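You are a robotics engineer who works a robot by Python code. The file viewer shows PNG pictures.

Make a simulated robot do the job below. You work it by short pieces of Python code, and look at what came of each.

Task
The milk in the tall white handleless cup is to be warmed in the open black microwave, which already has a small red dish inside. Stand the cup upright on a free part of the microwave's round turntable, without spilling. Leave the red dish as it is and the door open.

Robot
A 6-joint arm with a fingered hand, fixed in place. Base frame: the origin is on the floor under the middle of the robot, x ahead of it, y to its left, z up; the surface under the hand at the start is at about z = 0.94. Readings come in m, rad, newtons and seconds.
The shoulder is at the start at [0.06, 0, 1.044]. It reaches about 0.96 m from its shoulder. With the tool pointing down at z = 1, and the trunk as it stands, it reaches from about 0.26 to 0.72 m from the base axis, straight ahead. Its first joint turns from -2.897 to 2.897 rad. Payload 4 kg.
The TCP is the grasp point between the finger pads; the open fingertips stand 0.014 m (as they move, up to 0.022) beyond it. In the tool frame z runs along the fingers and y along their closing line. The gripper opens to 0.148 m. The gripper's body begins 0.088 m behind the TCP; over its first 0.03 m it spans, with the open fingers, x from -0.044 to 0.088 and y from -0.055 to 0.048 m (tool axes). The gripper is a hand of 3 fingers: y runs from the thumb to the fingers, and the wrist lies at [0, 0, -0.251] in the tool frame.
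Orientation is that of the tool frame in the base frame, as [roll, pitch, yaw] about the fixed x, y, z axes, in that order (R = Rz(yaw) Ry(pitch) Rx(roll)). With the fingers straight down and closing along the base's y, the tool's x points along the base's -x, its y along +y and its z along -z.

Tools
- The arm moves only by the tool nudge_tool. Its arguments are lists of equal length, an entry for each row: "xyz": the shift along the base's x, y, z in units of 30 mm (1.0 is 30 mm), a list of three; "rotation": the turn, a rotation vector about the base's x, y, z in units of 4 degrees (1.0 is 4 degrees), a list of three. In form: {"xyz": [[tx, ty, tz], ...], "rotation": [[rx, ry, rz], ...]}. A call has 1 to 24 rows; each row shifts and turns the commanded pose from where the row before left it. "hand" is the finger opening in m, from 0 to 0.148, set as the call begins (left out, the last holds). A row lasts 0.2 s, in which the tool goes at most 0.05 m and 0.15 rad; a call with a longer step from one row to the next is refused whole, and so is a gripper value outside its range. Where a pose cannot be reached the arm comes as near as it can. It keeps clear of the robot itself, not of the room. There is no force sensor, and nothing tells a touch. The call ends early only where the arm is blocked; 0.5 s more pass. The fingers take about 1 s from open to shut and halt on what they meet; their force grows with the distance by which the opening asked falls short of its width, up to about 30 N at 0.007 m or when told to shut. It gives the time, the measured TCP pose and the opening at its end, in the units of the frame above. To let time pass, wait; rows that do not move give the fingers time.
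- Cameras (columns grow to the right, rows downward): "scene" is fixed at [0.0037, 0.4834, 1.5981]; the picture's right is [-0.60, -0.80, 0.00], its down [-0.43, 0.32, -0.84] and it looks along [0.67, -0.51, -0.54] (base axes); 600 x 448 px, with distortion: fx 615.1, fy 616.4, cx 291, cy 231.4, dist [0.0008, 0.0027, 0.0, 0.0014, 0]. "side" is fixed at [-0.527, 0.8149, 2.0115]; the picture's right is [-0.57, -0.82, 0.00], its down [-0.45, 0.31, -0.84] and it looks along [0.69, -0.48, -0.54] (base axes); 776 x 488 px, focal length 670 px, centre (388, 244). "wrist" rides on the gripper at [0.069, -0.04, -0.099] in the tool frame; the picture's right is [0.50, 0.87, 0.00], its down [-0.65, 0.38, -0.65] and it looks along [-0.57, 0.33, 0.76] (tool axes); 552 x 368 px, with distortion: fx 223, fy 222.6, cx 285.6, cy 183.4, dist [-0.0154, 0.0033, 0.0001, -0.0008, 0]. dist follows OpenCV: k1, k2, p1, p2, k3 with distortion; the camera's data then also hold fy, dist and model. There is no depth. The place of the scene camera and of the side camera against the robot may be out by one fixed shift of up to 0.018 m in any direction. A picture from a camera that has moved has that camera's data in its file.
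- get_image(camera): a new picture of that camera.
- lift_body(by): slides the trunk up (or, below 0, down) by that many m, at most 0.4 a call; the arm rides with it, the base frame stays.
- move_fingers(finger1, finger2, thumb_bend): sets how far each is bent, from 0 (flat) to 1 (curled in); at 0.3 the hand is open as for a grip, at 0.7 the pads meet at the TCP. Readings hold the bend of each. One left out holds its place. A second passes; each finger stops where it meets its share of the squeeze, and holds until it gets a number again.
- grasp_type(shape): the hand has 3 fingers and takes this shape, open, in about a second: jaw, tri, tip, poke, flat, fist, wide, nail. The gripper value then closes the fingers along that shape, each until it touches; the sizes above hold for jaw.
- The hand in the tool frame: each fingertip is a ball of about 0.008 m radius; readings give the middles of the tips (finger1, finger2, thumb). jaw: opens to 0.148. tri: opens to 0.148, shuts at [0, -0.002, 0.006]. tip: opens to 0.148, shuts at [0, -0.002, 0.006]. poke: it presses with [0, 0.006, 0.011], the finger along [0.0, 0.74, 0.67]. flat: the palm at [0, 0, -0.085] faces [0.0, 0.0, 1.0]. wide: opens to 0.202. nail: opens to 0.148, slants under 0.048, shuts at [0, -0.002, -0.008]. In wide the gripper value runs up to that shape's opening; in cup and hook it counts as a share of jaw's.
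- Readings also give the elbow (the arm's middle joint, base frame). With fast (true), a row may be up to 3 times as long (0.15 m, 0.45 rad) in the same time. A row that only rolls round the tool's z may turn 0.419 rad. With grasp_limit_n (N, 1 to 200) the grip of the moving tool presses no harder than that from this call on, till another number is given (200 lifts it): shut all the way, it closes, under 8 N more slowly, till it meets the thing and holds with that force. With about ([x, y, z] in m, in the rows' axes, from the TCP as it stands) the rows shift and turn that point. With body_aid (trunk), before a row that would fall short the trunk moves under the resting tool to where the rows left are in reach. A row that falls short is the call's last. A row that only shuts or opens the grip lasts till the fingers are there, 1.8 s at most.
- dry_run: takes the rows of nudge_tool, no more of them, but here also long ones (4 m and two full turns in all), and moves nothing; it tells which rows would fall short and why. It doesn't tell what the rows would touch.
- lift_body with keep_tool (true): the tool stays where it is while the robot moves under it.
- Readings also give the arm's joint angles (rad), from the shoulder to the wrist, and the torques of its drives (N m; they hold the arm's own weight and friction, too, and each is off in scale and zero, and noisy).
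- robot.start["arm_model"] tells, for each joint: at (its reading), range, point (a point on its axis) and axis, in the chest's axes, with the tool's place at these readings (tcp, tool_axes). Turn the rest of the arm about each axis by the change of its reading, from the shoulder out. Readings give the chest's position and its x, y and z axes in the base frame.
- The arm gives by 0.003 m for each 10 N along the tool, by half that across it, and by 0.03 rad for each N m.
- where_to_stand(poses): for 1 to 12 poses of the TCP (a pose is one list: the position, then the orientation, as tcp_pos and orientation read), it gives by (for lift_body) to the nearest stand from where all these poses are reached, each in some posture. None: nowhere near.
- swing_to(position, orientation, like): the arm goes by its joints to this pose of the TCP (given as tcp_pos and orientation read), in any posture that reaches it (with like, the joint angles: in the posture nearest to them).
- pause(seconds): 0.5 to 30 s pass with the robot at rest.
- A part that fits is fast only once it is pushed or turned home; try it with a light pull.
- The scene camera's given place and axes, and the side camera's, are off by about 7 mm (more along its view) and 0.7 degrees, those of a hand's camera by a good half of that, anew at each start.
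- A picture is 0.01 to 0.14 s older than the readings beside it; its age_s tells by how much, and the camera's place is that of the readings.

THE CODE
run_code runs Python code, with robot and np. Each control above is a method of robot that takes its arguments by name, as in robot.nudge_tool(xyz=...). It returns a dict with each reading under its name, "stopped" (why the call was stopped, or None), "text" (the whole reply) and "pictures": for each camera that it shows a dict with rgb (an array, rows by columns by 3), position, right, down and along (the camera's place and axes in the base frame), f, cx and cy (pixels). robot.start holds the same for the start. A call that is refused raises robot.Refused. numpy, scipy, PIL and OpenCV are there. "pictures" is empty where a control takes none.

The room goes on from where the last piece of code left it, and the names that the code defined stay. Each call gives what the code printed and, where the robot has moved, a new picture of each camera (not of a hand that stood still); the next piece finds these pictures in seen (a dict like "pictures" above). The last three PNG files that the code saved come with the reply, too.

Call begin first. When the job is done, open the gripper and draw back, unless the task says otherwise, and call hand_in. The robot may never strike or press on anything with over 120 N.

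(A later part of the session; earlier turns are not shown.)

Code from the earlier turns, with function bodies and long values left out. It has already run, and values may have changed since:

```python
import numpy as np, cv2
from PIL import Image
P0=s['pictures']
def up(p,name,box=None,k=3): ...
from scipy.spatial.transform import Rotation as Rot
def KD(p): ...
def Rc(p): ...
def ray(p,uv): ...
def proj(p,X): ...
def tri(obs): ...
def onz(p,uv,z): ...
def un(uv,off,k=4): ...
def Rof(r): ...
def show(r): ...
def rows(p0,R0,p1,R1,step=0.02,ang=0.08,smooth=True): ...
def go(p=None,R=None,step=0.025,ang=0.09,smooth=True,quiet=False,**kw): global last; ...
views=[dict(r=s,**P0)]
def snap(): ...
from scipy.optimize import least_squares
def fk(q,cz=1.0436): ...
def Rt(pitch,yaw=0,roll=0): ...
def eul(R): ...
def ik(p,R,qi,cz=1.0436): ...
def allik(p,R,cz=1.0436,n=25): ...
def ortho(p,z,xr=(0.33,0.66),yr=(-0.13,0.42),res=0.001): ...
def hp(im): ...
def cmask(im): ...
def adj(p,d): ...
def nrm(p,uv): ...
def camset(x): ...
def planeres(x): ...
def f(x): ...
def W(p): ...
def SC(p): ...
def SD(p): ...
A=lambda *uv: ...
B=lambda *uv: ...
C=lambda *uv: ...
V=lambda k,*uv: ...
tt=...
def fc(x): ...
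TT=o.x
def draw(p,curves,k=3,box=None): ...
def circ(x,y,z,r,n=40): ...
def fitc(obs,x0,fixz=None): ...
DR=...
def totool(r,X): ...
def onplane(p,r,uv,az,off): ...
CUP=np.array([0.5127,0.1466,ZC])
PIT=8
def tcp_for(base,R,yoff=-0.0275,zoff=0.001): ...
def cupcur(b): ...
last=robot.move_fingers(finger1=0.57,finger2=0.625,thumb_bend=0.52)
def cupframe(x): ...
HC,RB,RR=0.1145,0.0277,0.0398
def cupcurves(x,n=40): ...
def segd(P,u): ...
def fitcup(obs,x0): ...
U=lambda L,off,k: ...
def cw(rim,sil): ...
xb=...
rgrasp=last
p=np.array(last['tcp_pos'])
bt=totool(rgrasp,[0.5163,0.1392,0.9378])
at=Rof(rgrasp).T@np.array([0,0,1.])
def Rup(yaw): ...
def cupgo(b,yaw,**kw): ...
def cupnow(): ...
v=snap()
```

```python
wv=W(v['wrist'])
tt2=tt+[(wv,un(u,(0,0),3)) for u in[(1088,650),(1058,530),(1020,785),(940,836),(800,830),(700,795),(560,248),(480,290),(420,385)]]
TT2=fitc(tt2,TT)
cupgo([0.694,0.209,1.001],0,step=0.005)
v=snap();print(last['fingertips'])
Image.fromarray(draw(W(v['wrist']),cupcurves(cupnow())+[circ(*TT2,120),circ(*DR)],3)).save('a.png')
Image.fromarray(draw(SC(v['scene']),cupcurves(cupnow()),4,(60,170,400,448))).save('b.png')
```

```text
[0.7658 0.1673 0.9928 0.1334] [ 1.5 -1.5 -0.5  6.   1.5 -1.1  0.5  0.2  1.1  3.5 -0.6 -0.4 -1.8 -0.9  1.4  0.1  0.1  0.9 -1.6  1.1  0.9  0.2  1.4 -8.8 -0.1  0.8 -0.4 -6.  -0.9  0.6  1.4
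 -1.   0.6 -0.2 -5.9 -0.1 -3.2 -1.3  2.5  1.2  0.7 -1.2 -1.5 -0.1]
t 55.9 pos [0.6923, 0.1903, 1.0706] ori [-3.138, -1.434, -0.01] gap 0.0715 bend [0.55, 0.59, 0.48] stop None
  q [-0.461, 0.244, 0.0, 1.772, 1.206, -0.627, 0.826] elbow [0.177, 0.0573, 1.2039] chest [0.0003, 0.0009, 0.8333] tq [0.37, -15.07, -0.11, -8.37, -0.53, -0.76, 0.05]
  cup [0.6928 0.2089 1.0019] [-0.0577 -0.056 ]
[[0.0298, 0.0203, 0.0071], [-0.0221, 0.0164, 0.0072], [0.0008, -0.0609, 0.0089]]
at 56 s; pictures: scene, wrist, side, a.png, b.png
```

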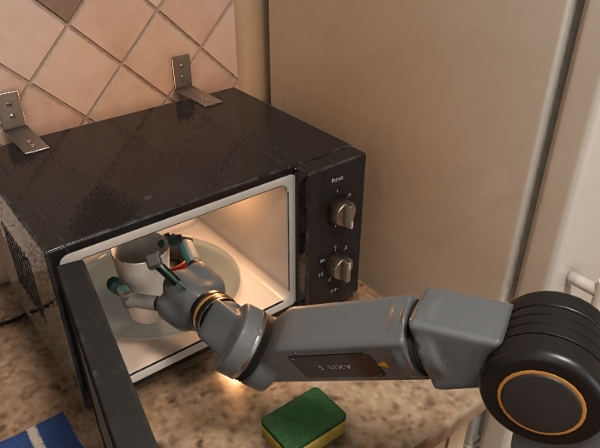

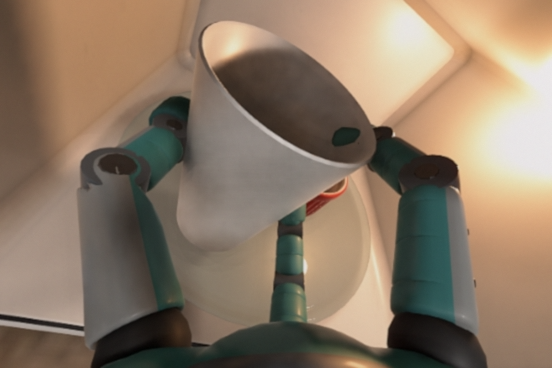

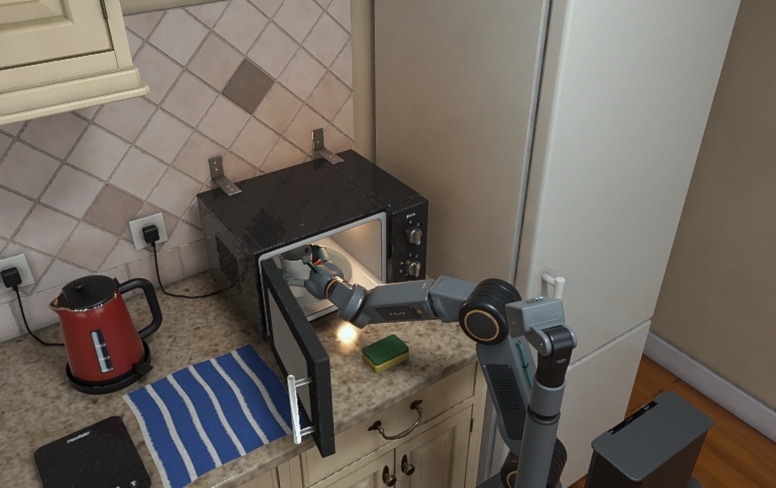

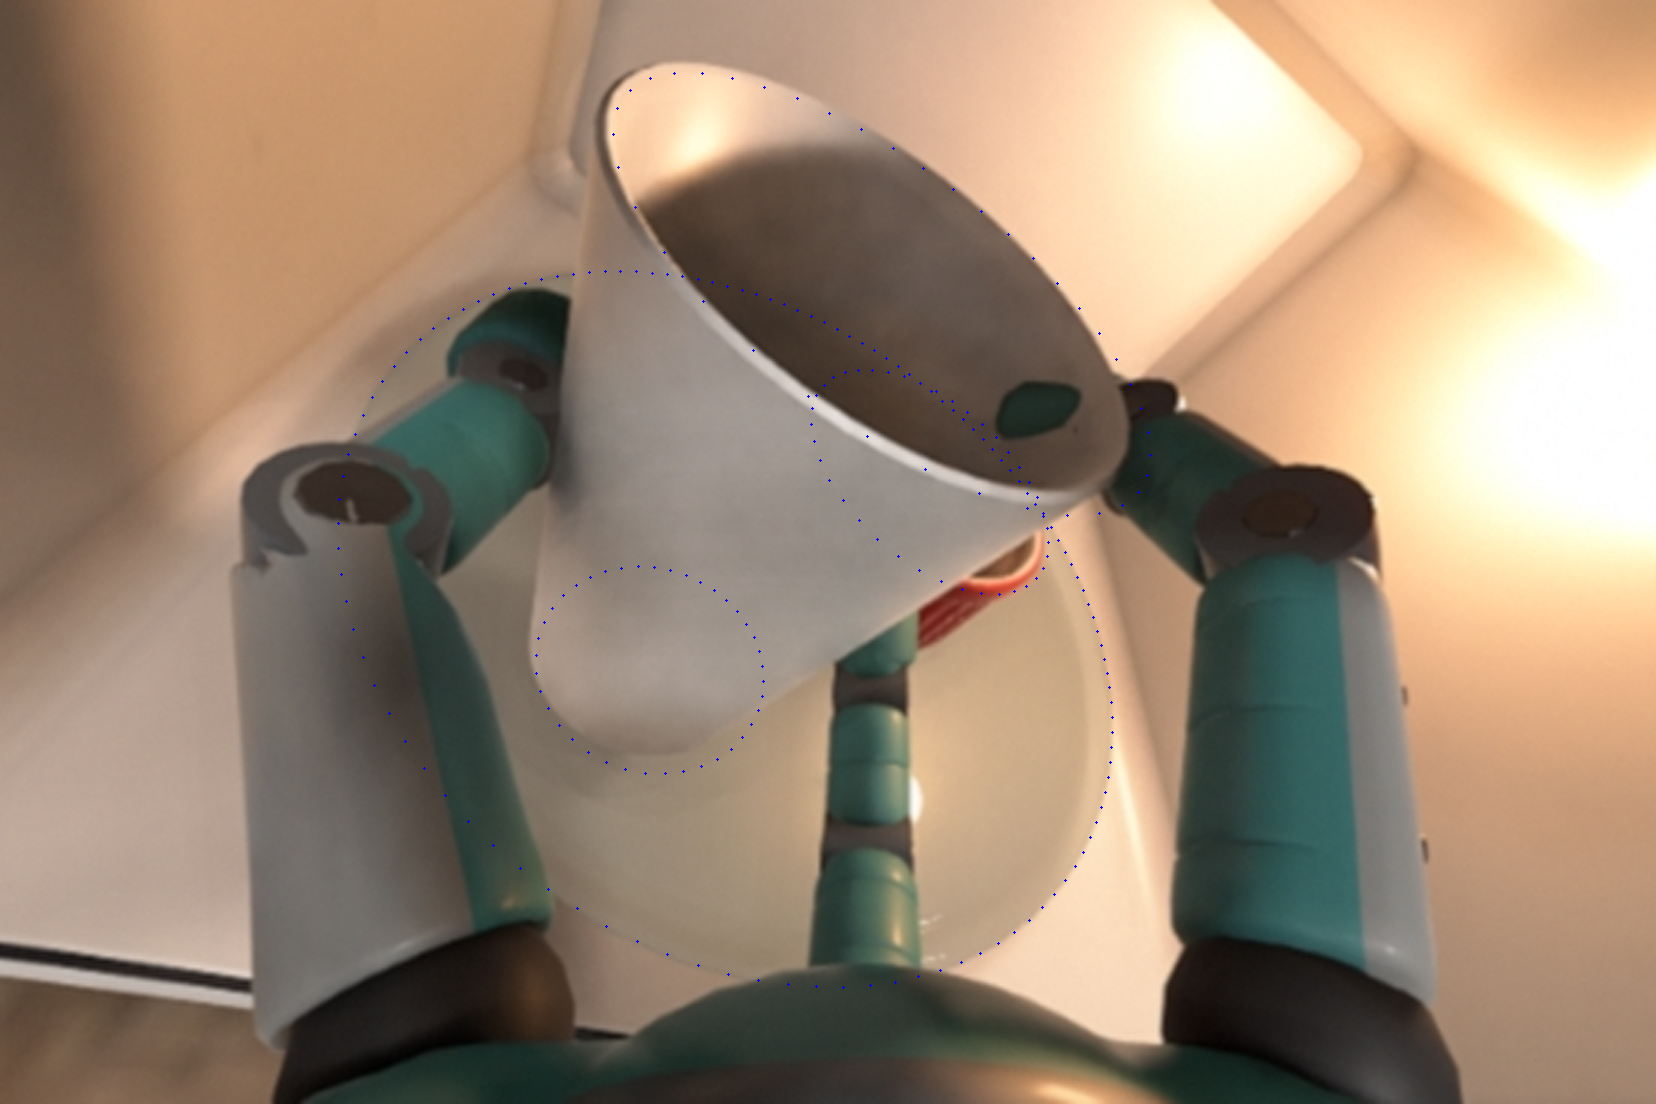

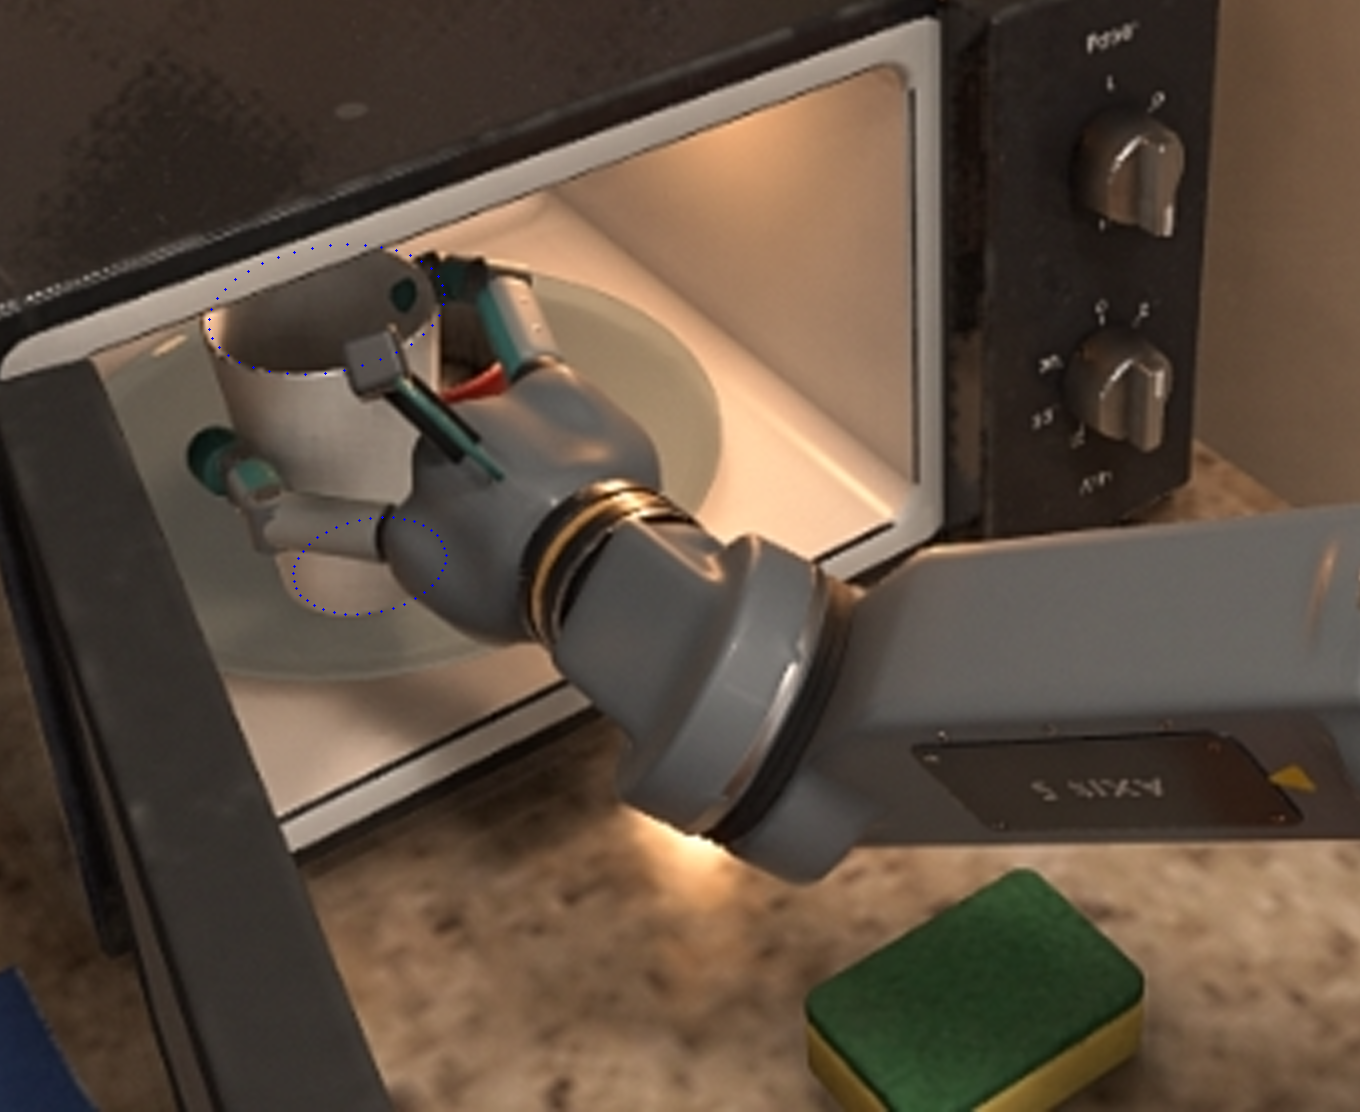

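```python
def nud(d,n=2,**kw):
    global last
    last=robot.nudge_tool(xyz=[(np.array(d)/0.03/n).tolist()]*n,rotation=[[0,0,0]]*n,**kw);return last
nud([0.002,0,-0.003],3);print(cupnow()[:3],last['joint torques'])
base=np.array(last['joint torques'])
for i in range(7):
    nud([0,0,-0.002]);tq=np.array(last['joint torques']);c=cupnow()
    print(c[:3],np.degrees(c[3:]),tq,last['fingertips'],last['stopped'])
    if abs(tq[4]-base[4])+abs(tq[5]-base[5])>0.45 or c[2]<0.9885: break
v=snap()
Image.fromarray(draw(W(v['wrist']),cupcurves(cupnow()),3)).save('a.png')
Image.fromarray(draw(SC(v['scene']),cupcurves(cupnow()),4,(60,170,400,448))).save('b.png')
```

```text
[0.6966 0.2082 0.9994] [0.45, -15.0, -0.15, -7.9, -0.5, -0.75, 0.06]
[0.6956 0.2089 0.9973] [-0.0577 -0.0717] [ -0.32 -15.2   -0.15  -8.43  -0.5   -0.89   0.05] [[0.0298, 0.0203, 0.0071], [-0.0221, 0.0164, 0.0072], [0.0008, -0.0609, 0.0089]] None
[0.6963 0.2095 0.9942] [-0.0574 -0.0327] [  0.46 -15.19  -0.08  -8.42  -0.52  -0.8    0.09] [[0.0298, 0.0203, 0.0071], [-0.0221, 0.0164, 0.0072], [0.0008, -0.0609, 0.0089]] None
[0.6967 0.207  0.9932] [-0.0574 -0.0483] [  0.18 -15.13  -0.1   -7.84  -0.51  -0.9    0.07] [[0.0298, 0.0203, 0.0071], [-0.0221, 0.0164, 0.0072], [0.0008, -0.0609, 0.0089]] None
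[0.6967 0.2083 0.9913] [-0.0007 -0.088 ] [ -0.06 -15.13   0.01  -7.84  -0.5   -0.94   0.07] [[0.0298, 0.0203, 0.0071], [-0.0221, 0.0164, 0.0072], [0.0008, -0.0609, 0.0089]] None
[0.6964 0.2074 0.9894] [-0.1158 -0.1174] [ -0.06 -12.76  -0.15  -5.59  -0.17  -0.3   -0.03] [[0.0304, 0.0198, 0.0066], [-0.0214, 0.016, 0.0069], [-0.0004, -0.0618, 0.0082]] None
at 61 s; pictures: scene, wrist, side, a.png, b.png
```

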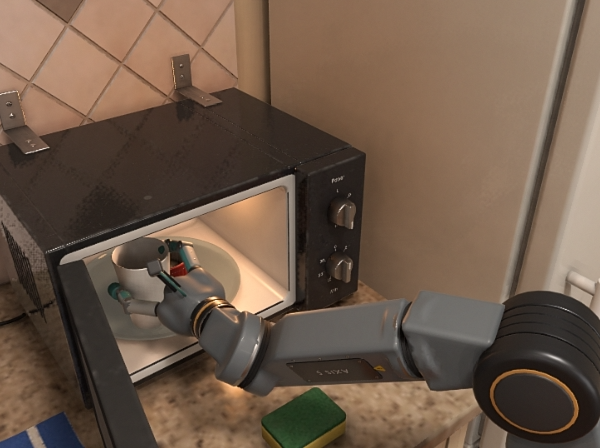

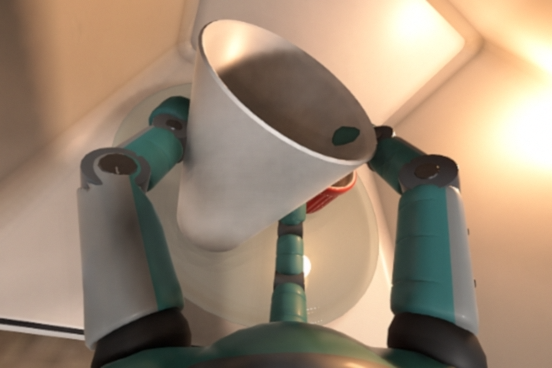

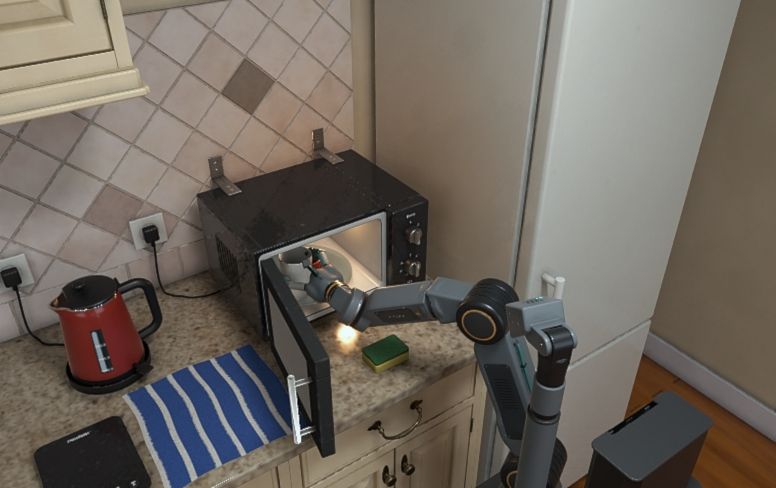

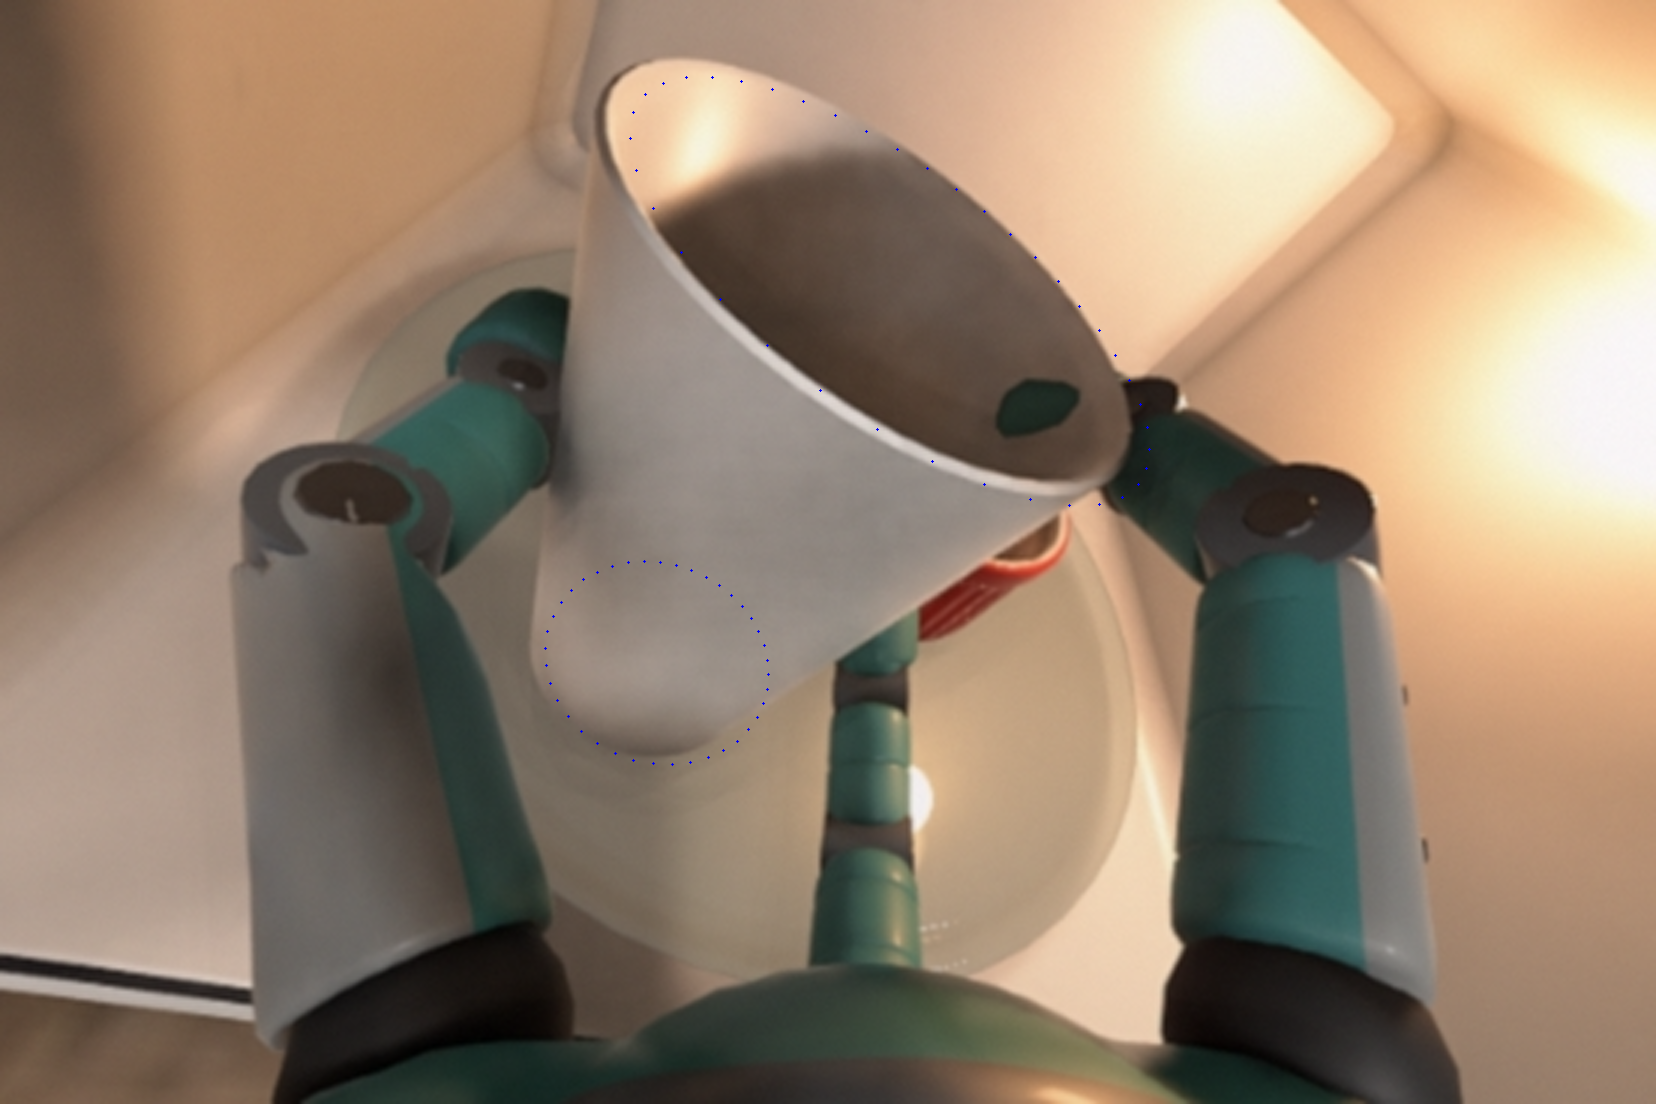

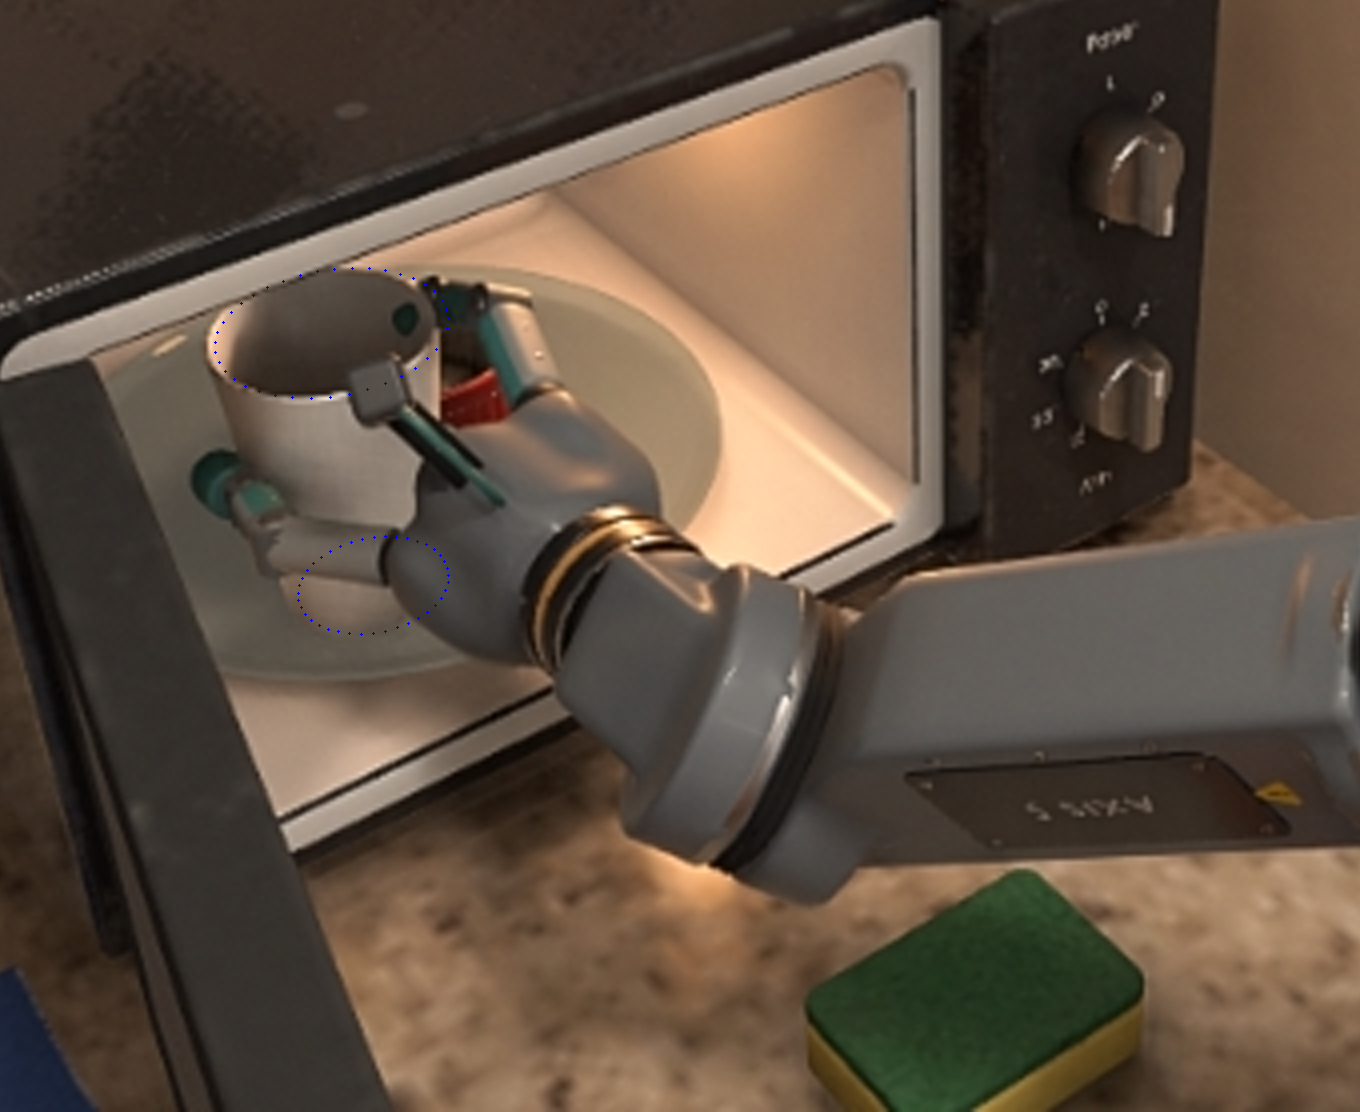

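```python
for b in[(0.53,0.58,0.44),(0.51,0.56,0.36),(0.50,0.55,0.24)]:
    last=robot.move_fingers(finger1=b[0],finger2=b[1],thumb_bend=b[2]);print(last['bend'],last['fingertips'],last['joint torques'])
show(last)
v=snap()
Image.fromarray(draw(W(v['wrist']),cupcurves(cupnow()),3)).save('a.png')
Image.fromarray(draw(SC(v['scene']),cupcurves(cupnow()),4,(60,170,400,448))).save('b.png')
```

```text
[0.52, 0.57, 0.44] [[0.0335, 0.0218, 0.0064], [-0.0268, 0.0183, 0.0063], [-0.0001, -0.0594, 0.0058]] [0.17, -14.8, -0.05, -7.57, -0.29, -0.71, -0.06]
[0.51, 0.56, 0.37] [[0.0376, 0.0218, 0.0062], [-0.0283, 0.0172, 0.0061], [0.0003, -0.0751, 0.006]] [0.11, -14.44, -0.19, -7.17, -0.3, -0.63, 0.01]
[0.5, 0.55, 0.32] [[0.0395, 0.0231, 0.0054], [-0.03, 0.0166, 0.0063], [0.0, -0.0887, 0.0024]] [0.0, -14.56, 0.02, -7.24, -0.29, -0.62, 0.0]
t 64.9 pos [0.696, 0.1899, 1.0569] ori [-3.132, -1.433, -0.015] gap 0.1035 bend [0.5, 0.55, 0.32] stop None
  q [-0.457, 0.26, 0.0, 1.794, 1.152, -0.648, 0.899] elbow [0.181, 0.0611, 1.2035] chest [0.0002, 0.0009, 0.8333] tq [0.0, -14.56, 0.02, -7.24, -0.29, -0.62, 0.0]
at 65 s; pictures: scene, wrist, side, a.png, b.png
```

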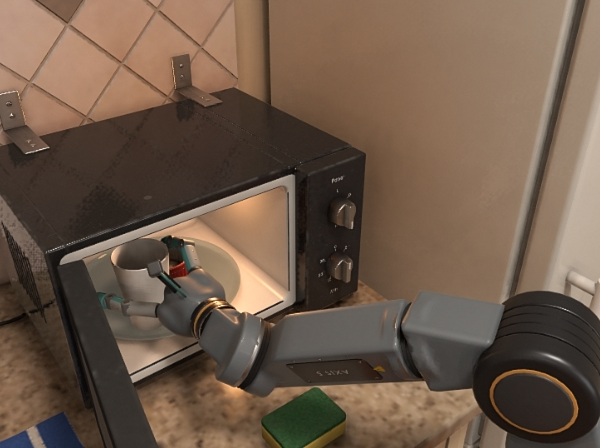

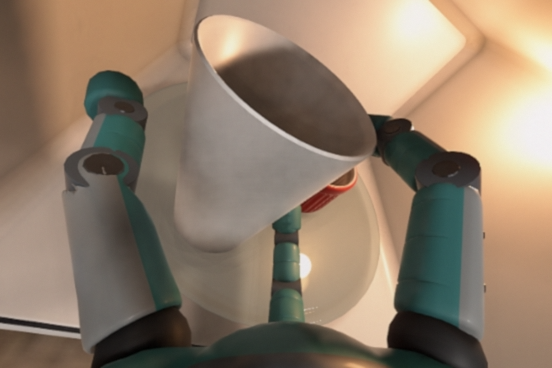

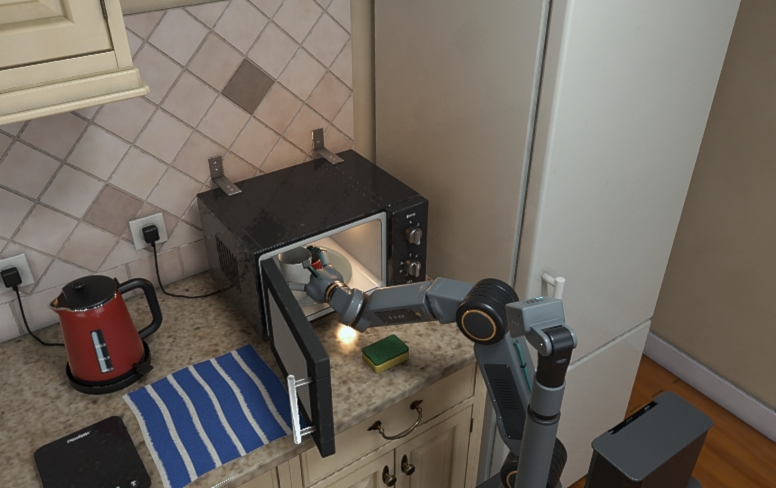

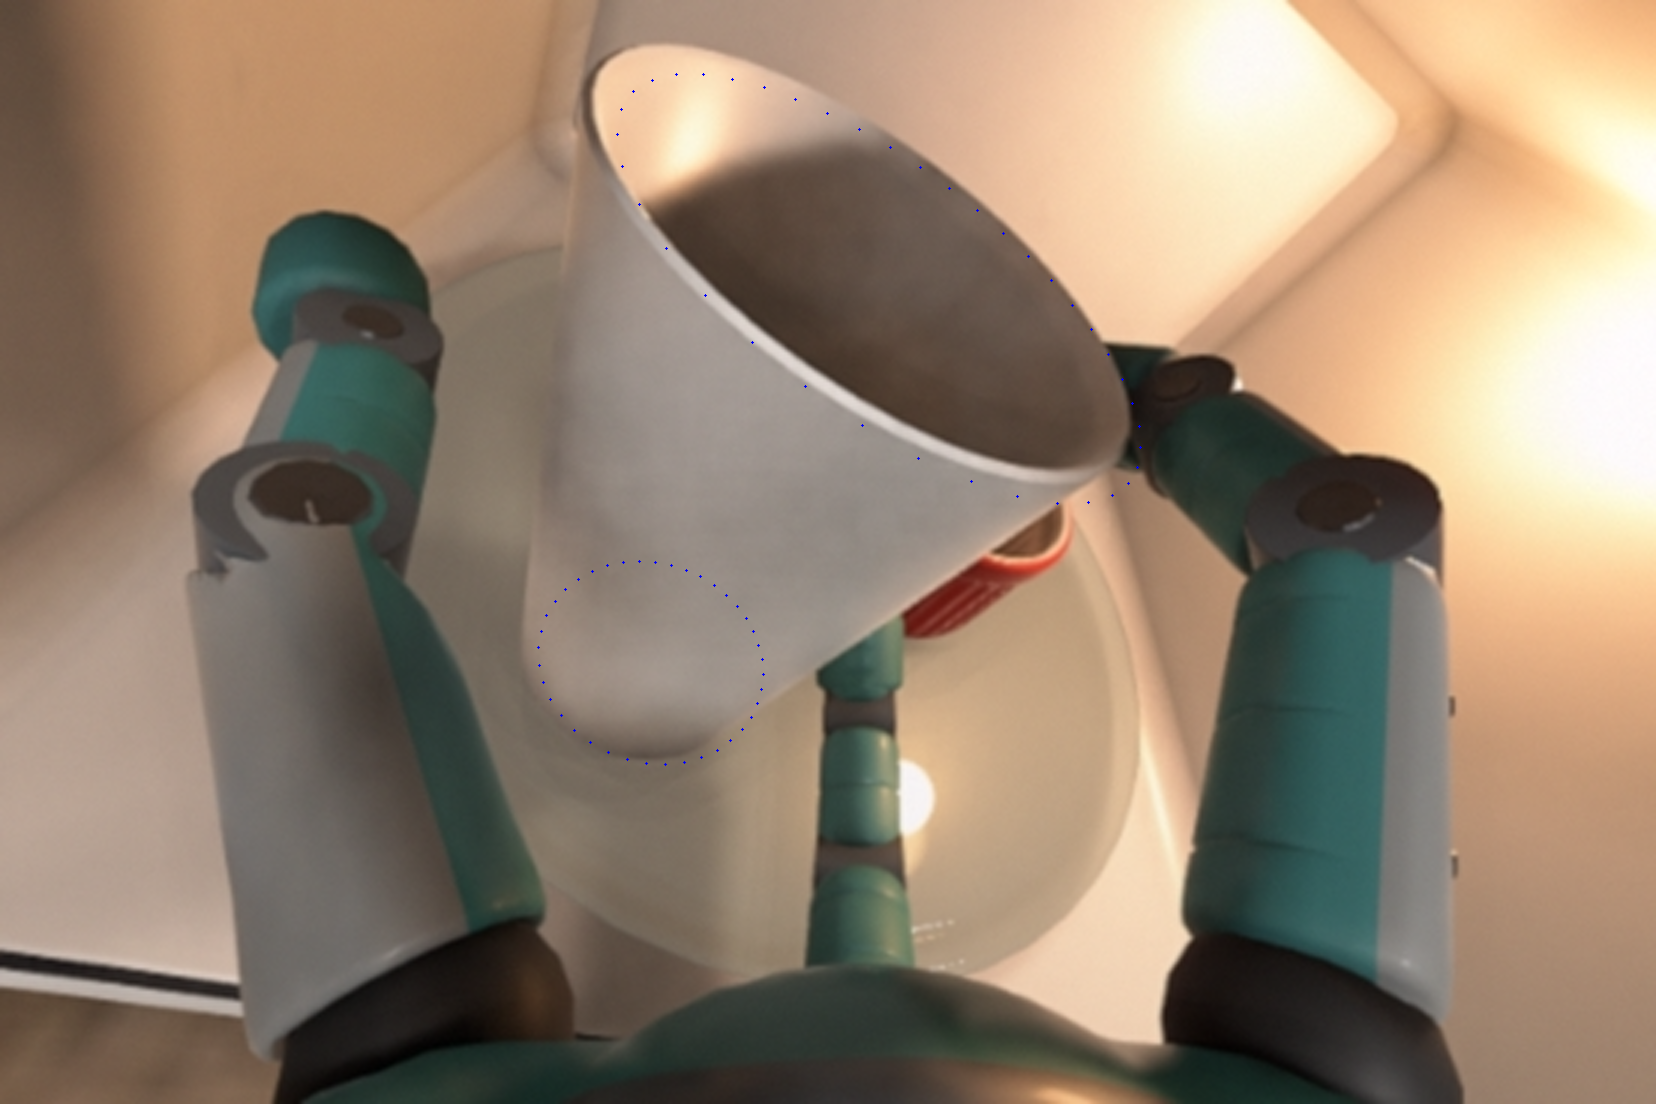

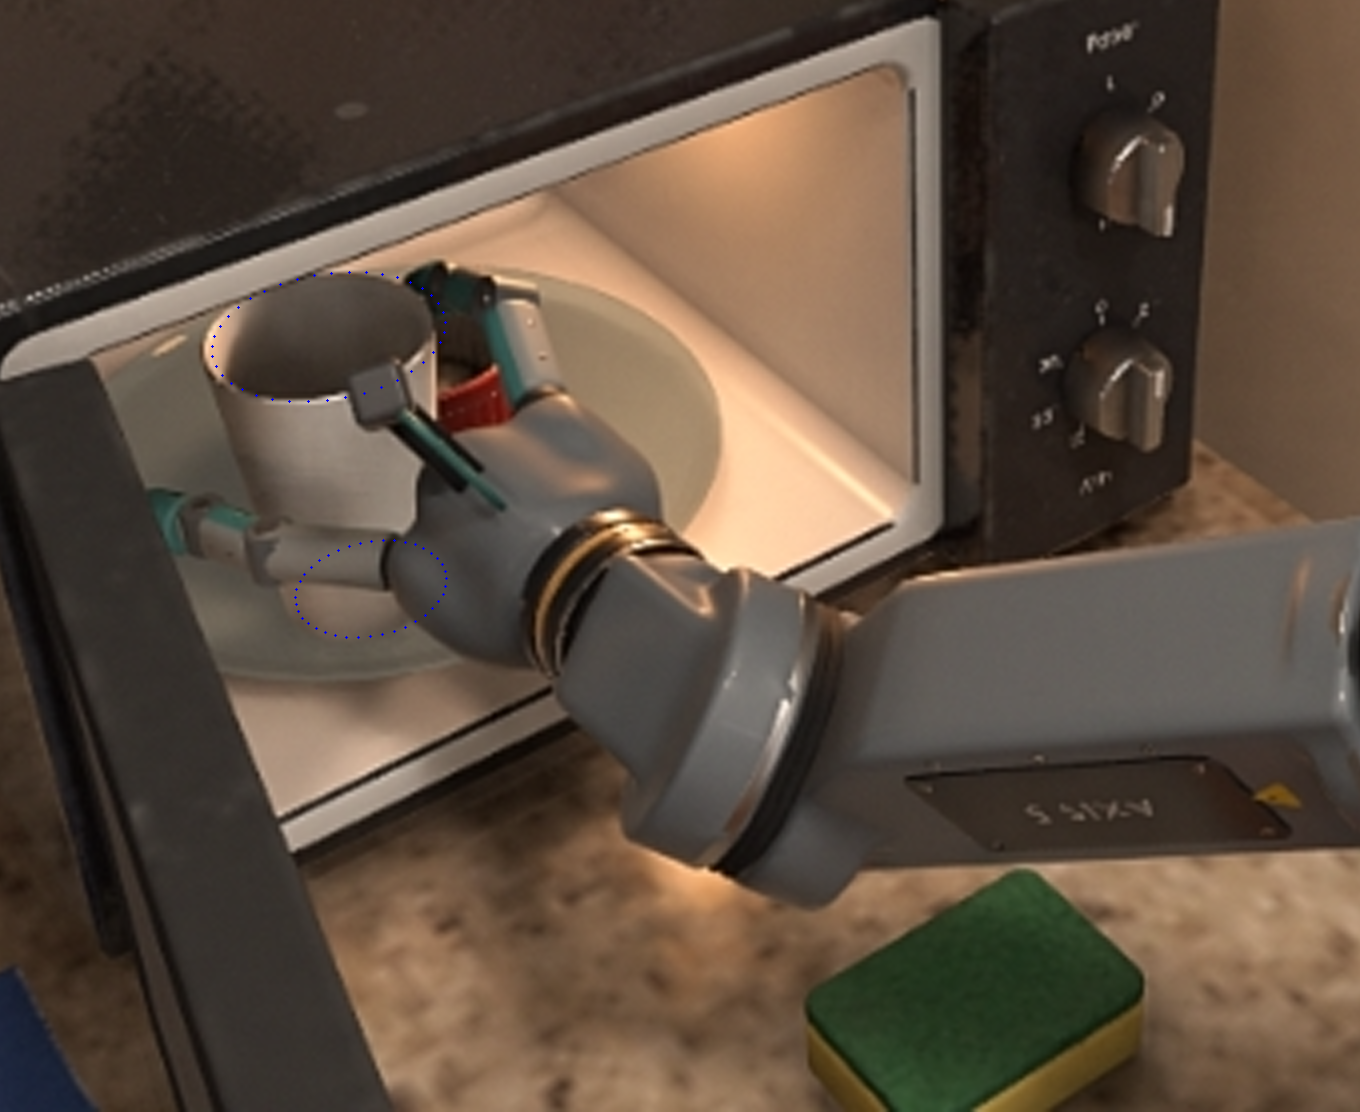

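```python
nud([-0.002,-0.008,0.001],4)
p=np.array(last['tcp_pos'])
go(p+[-0.05,-0.002,0.004],None,step=0.006)
go([0.54,0.178,1.085],None,step=0.015)
v=snap()
up(v['wrist'],'a.png',None,3);up(v['scene'],'b.png',(60,170,400,448),4)
```

```text
t 69.0 pos [0.6421, 0.1787, 1.0616] ori [-3.13, -1.435, -0.017] gap 0.109 bend [0.5, 0.55, 0.26] stop None
  q [-0.492, 0.134, 0.0, 1.95, 1.169, -0.7, 0.929] elbow [0.1401, 0.0435, 1.2191] chest [0.0001, 0.0009, 0.8333] tq [-0.33, -12.04, -0.26, -7.0, -0.23, -0.67, -0.05]
t 71.5 pos [0.5408, 0.1782, 1.0867] ori [-3.13, -1.435, -0.017] gap 0.109 bend [0.5, 0.55, 0.26] stop None
  q [-0.654, -0.099, 0.0, 2.14, 1.419, -0.824, 0.791] elbow [0.0586, -0.0006, 1.227] chest [-0.0002, 0.0008, 0.8333] tq [-0.39, -7.45, -0.09, -6.95, -0.35, -0.53, -0.05]
at 72 s; pictures: scene, wrist, side, a.png, b.png
```

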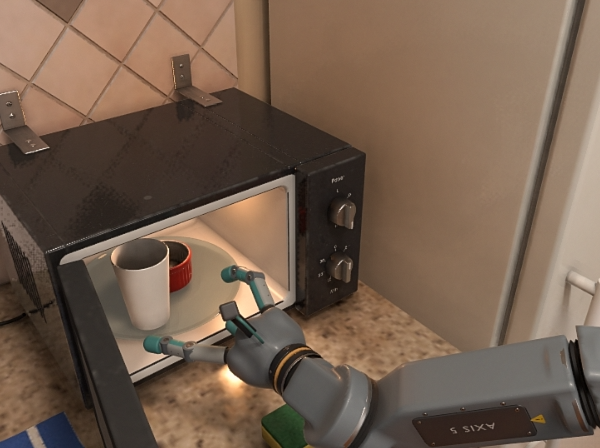

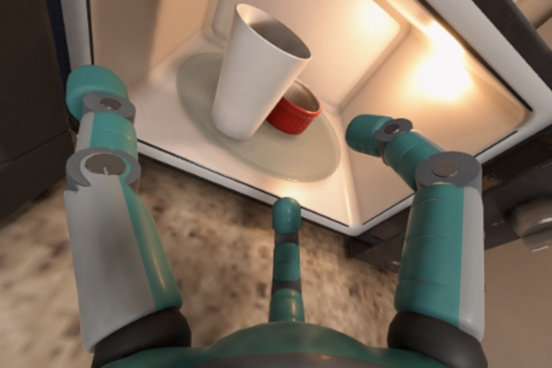

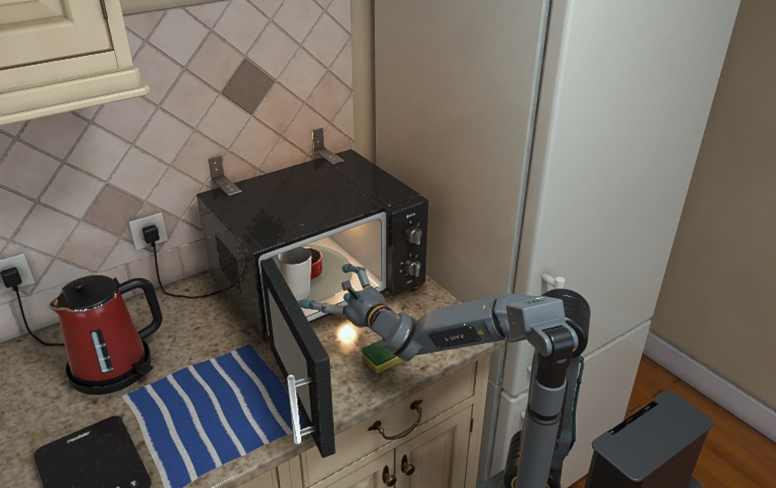

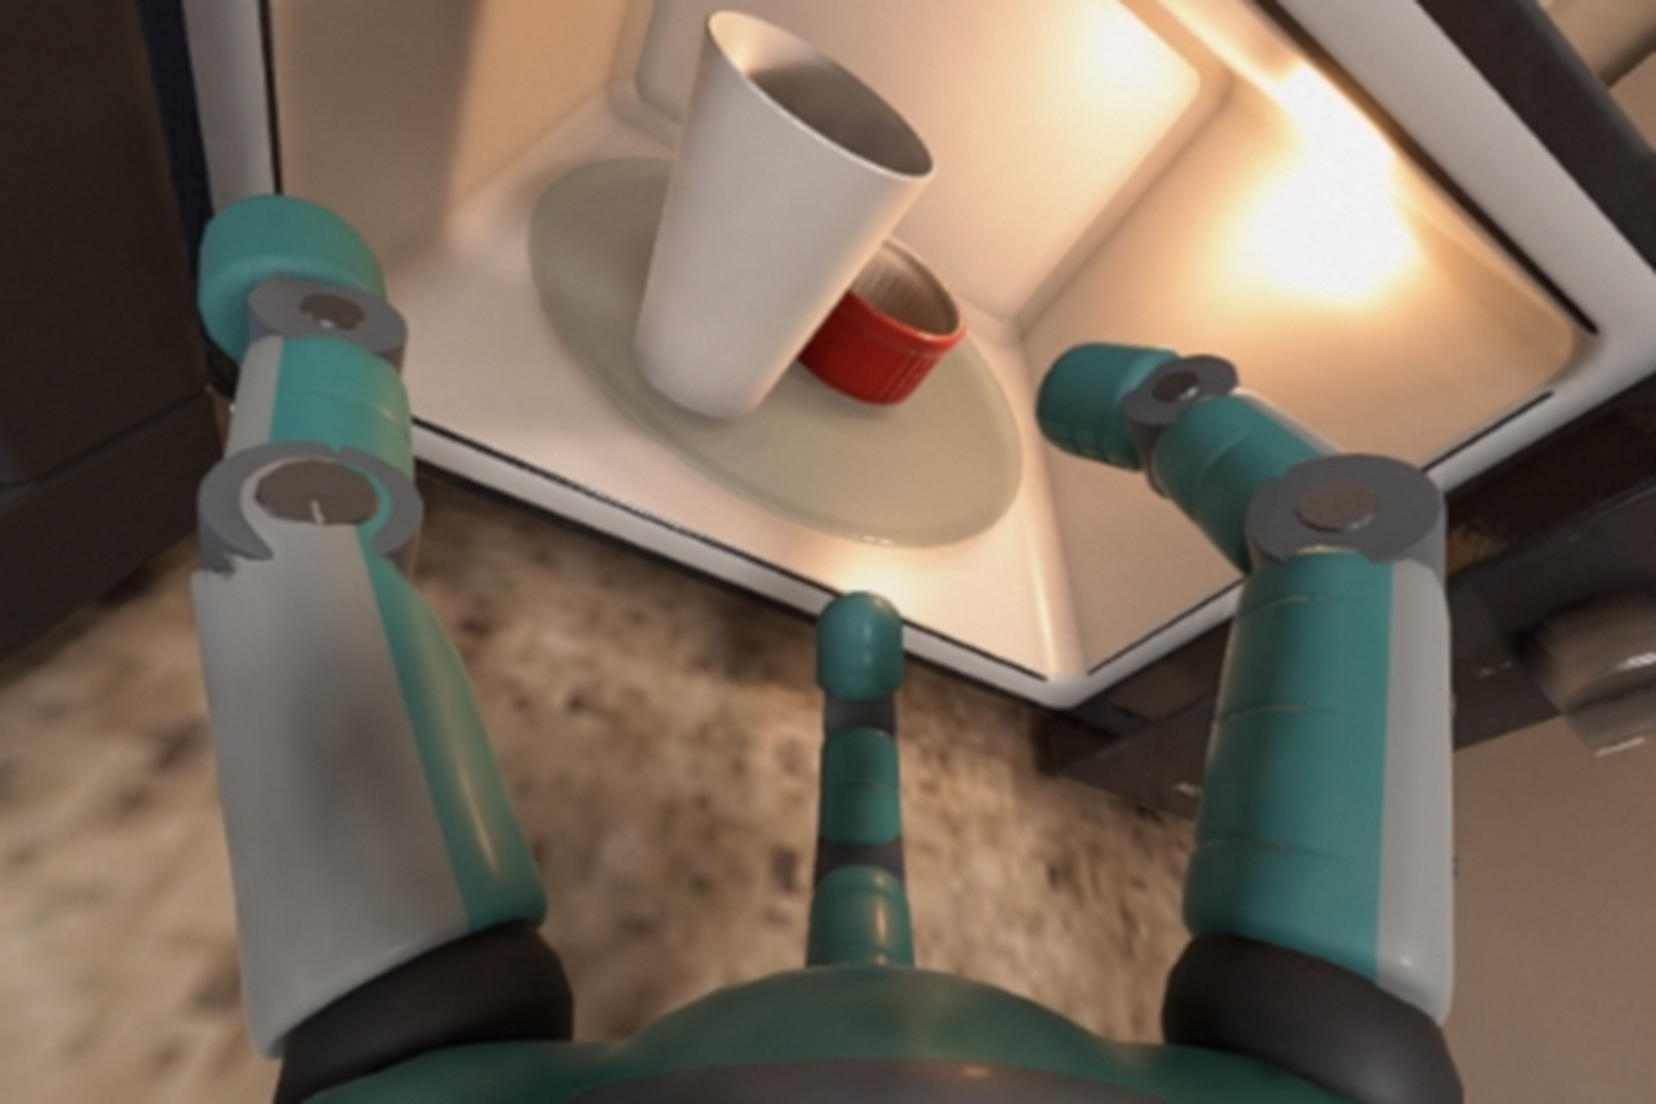

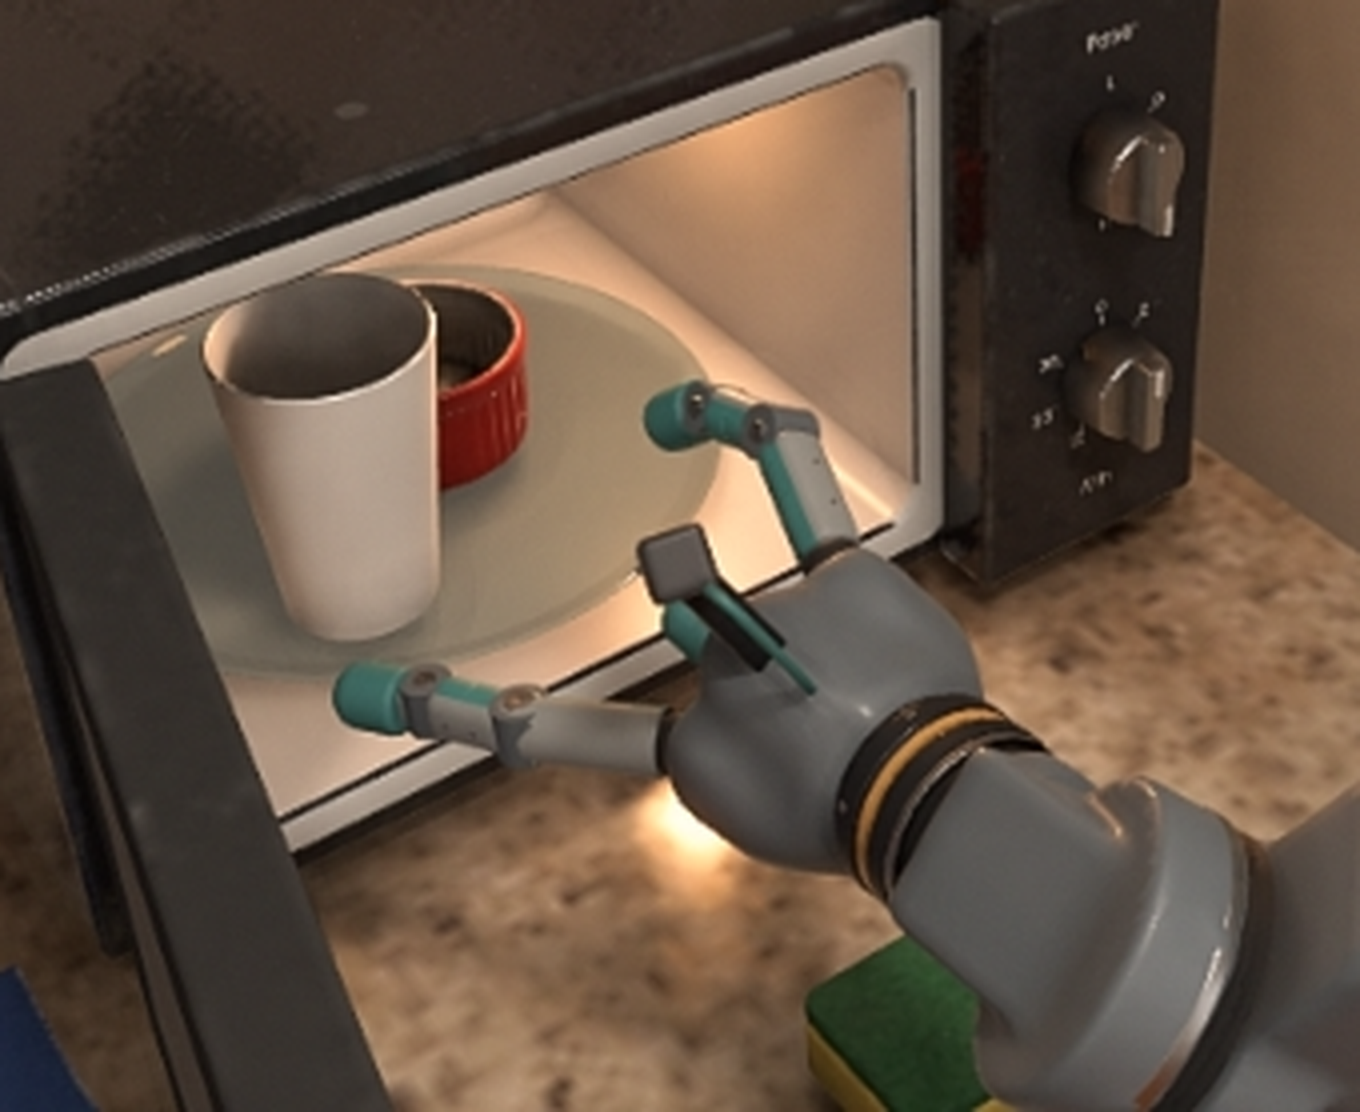

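```python
xf=fitcup([cw([(706,25),(725,11),(830,58),(905,115),(934,165),(915,181),(830,145),(745,82)],[(675,170),(645,310),(880,245),(790,370),(725,417),(660,391)]),(SC(v['scene']),U([(202,350),(437,320),(290,405),(380,383)],(60,170),4),U([(350,641),(298,622),(420,615),(245,480),(440,520)],(60,170),4))],[0.695,0.21,0.99,0,0])
print('from turntable centre',np.linalg.norm(xf[:2]-TT2[:2]),'R',TT2[3],'from dish centre',np.linalg.norm(xf[:2]-DR[:2]))
go([0.45,0.14,1.17],None,step=0.02)
last=robot.grasp_type(shape='jaw');show(last)
last=robot.pause(seconds=2)
v=snap()
Image.fromarray(draw(W(v['wrist']),cupcurves(xf)+[circ(*DR)],3)).save('a.png')
Image.fromarray(cv2.addWeighted(v['side']['rgb'],0.5,P0['side']['rgb'],0.5,0)).crop((180,130,520,488)).resize((1190,1253),Image.LANCZOS).save('b.png')
```

```text
base [0.6951 0.2112 0.9899] tilt deg [-0.0761  0.5419] res [0.2 0.2 0.  0.8 0.6 0.3 0.  0.2 0.2 0.1 0.3 0.8 0.2 0.4 0.1 0.3 0.1 0.6 0.5 0.2 0.2 0.1 0.1]
from turntable centre 0.08320673962273968 R 0.1333604018384392 from dish centre 0.09603473750185614
t 74.6 pos [0.4521, 0.1416, 1.1682] ori [-3.13, -1.433, -0.017] gap 0.109 bend [0.5, 0.55, 0.26] stop None
  q [-0.78, -0.382, 0.0, 2.101, 1.854, -0.906, 0.314] elbow [-0.0195, -0.0816, 1.2095] chest [-0.0003, 0.0007, 0.8333] tq [0.37, -0.74, -0.18, -7.72, -0.66, -0.19, 0.05]
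t 75.5 pos [0.4521, 0.1416, 1.1683] ori [-3.127, -1.437, -0.02] gap 0.1473 bend [0.3, 0.3, 0.3] stop None
  q [-0.78, -0.382, 0.0, 2.101, 1.854, -0.906, 0.314] elbow [-0.0172, -0.0807, 1.2118] chest [-0.0008, -0.0002, 0.8339] tq [0.07, -1.47, -0.13, -7.62, -0.58, -0.26, -0.01]
at 77 s; pictures: scene, wrist, side, a.png, b.png
```

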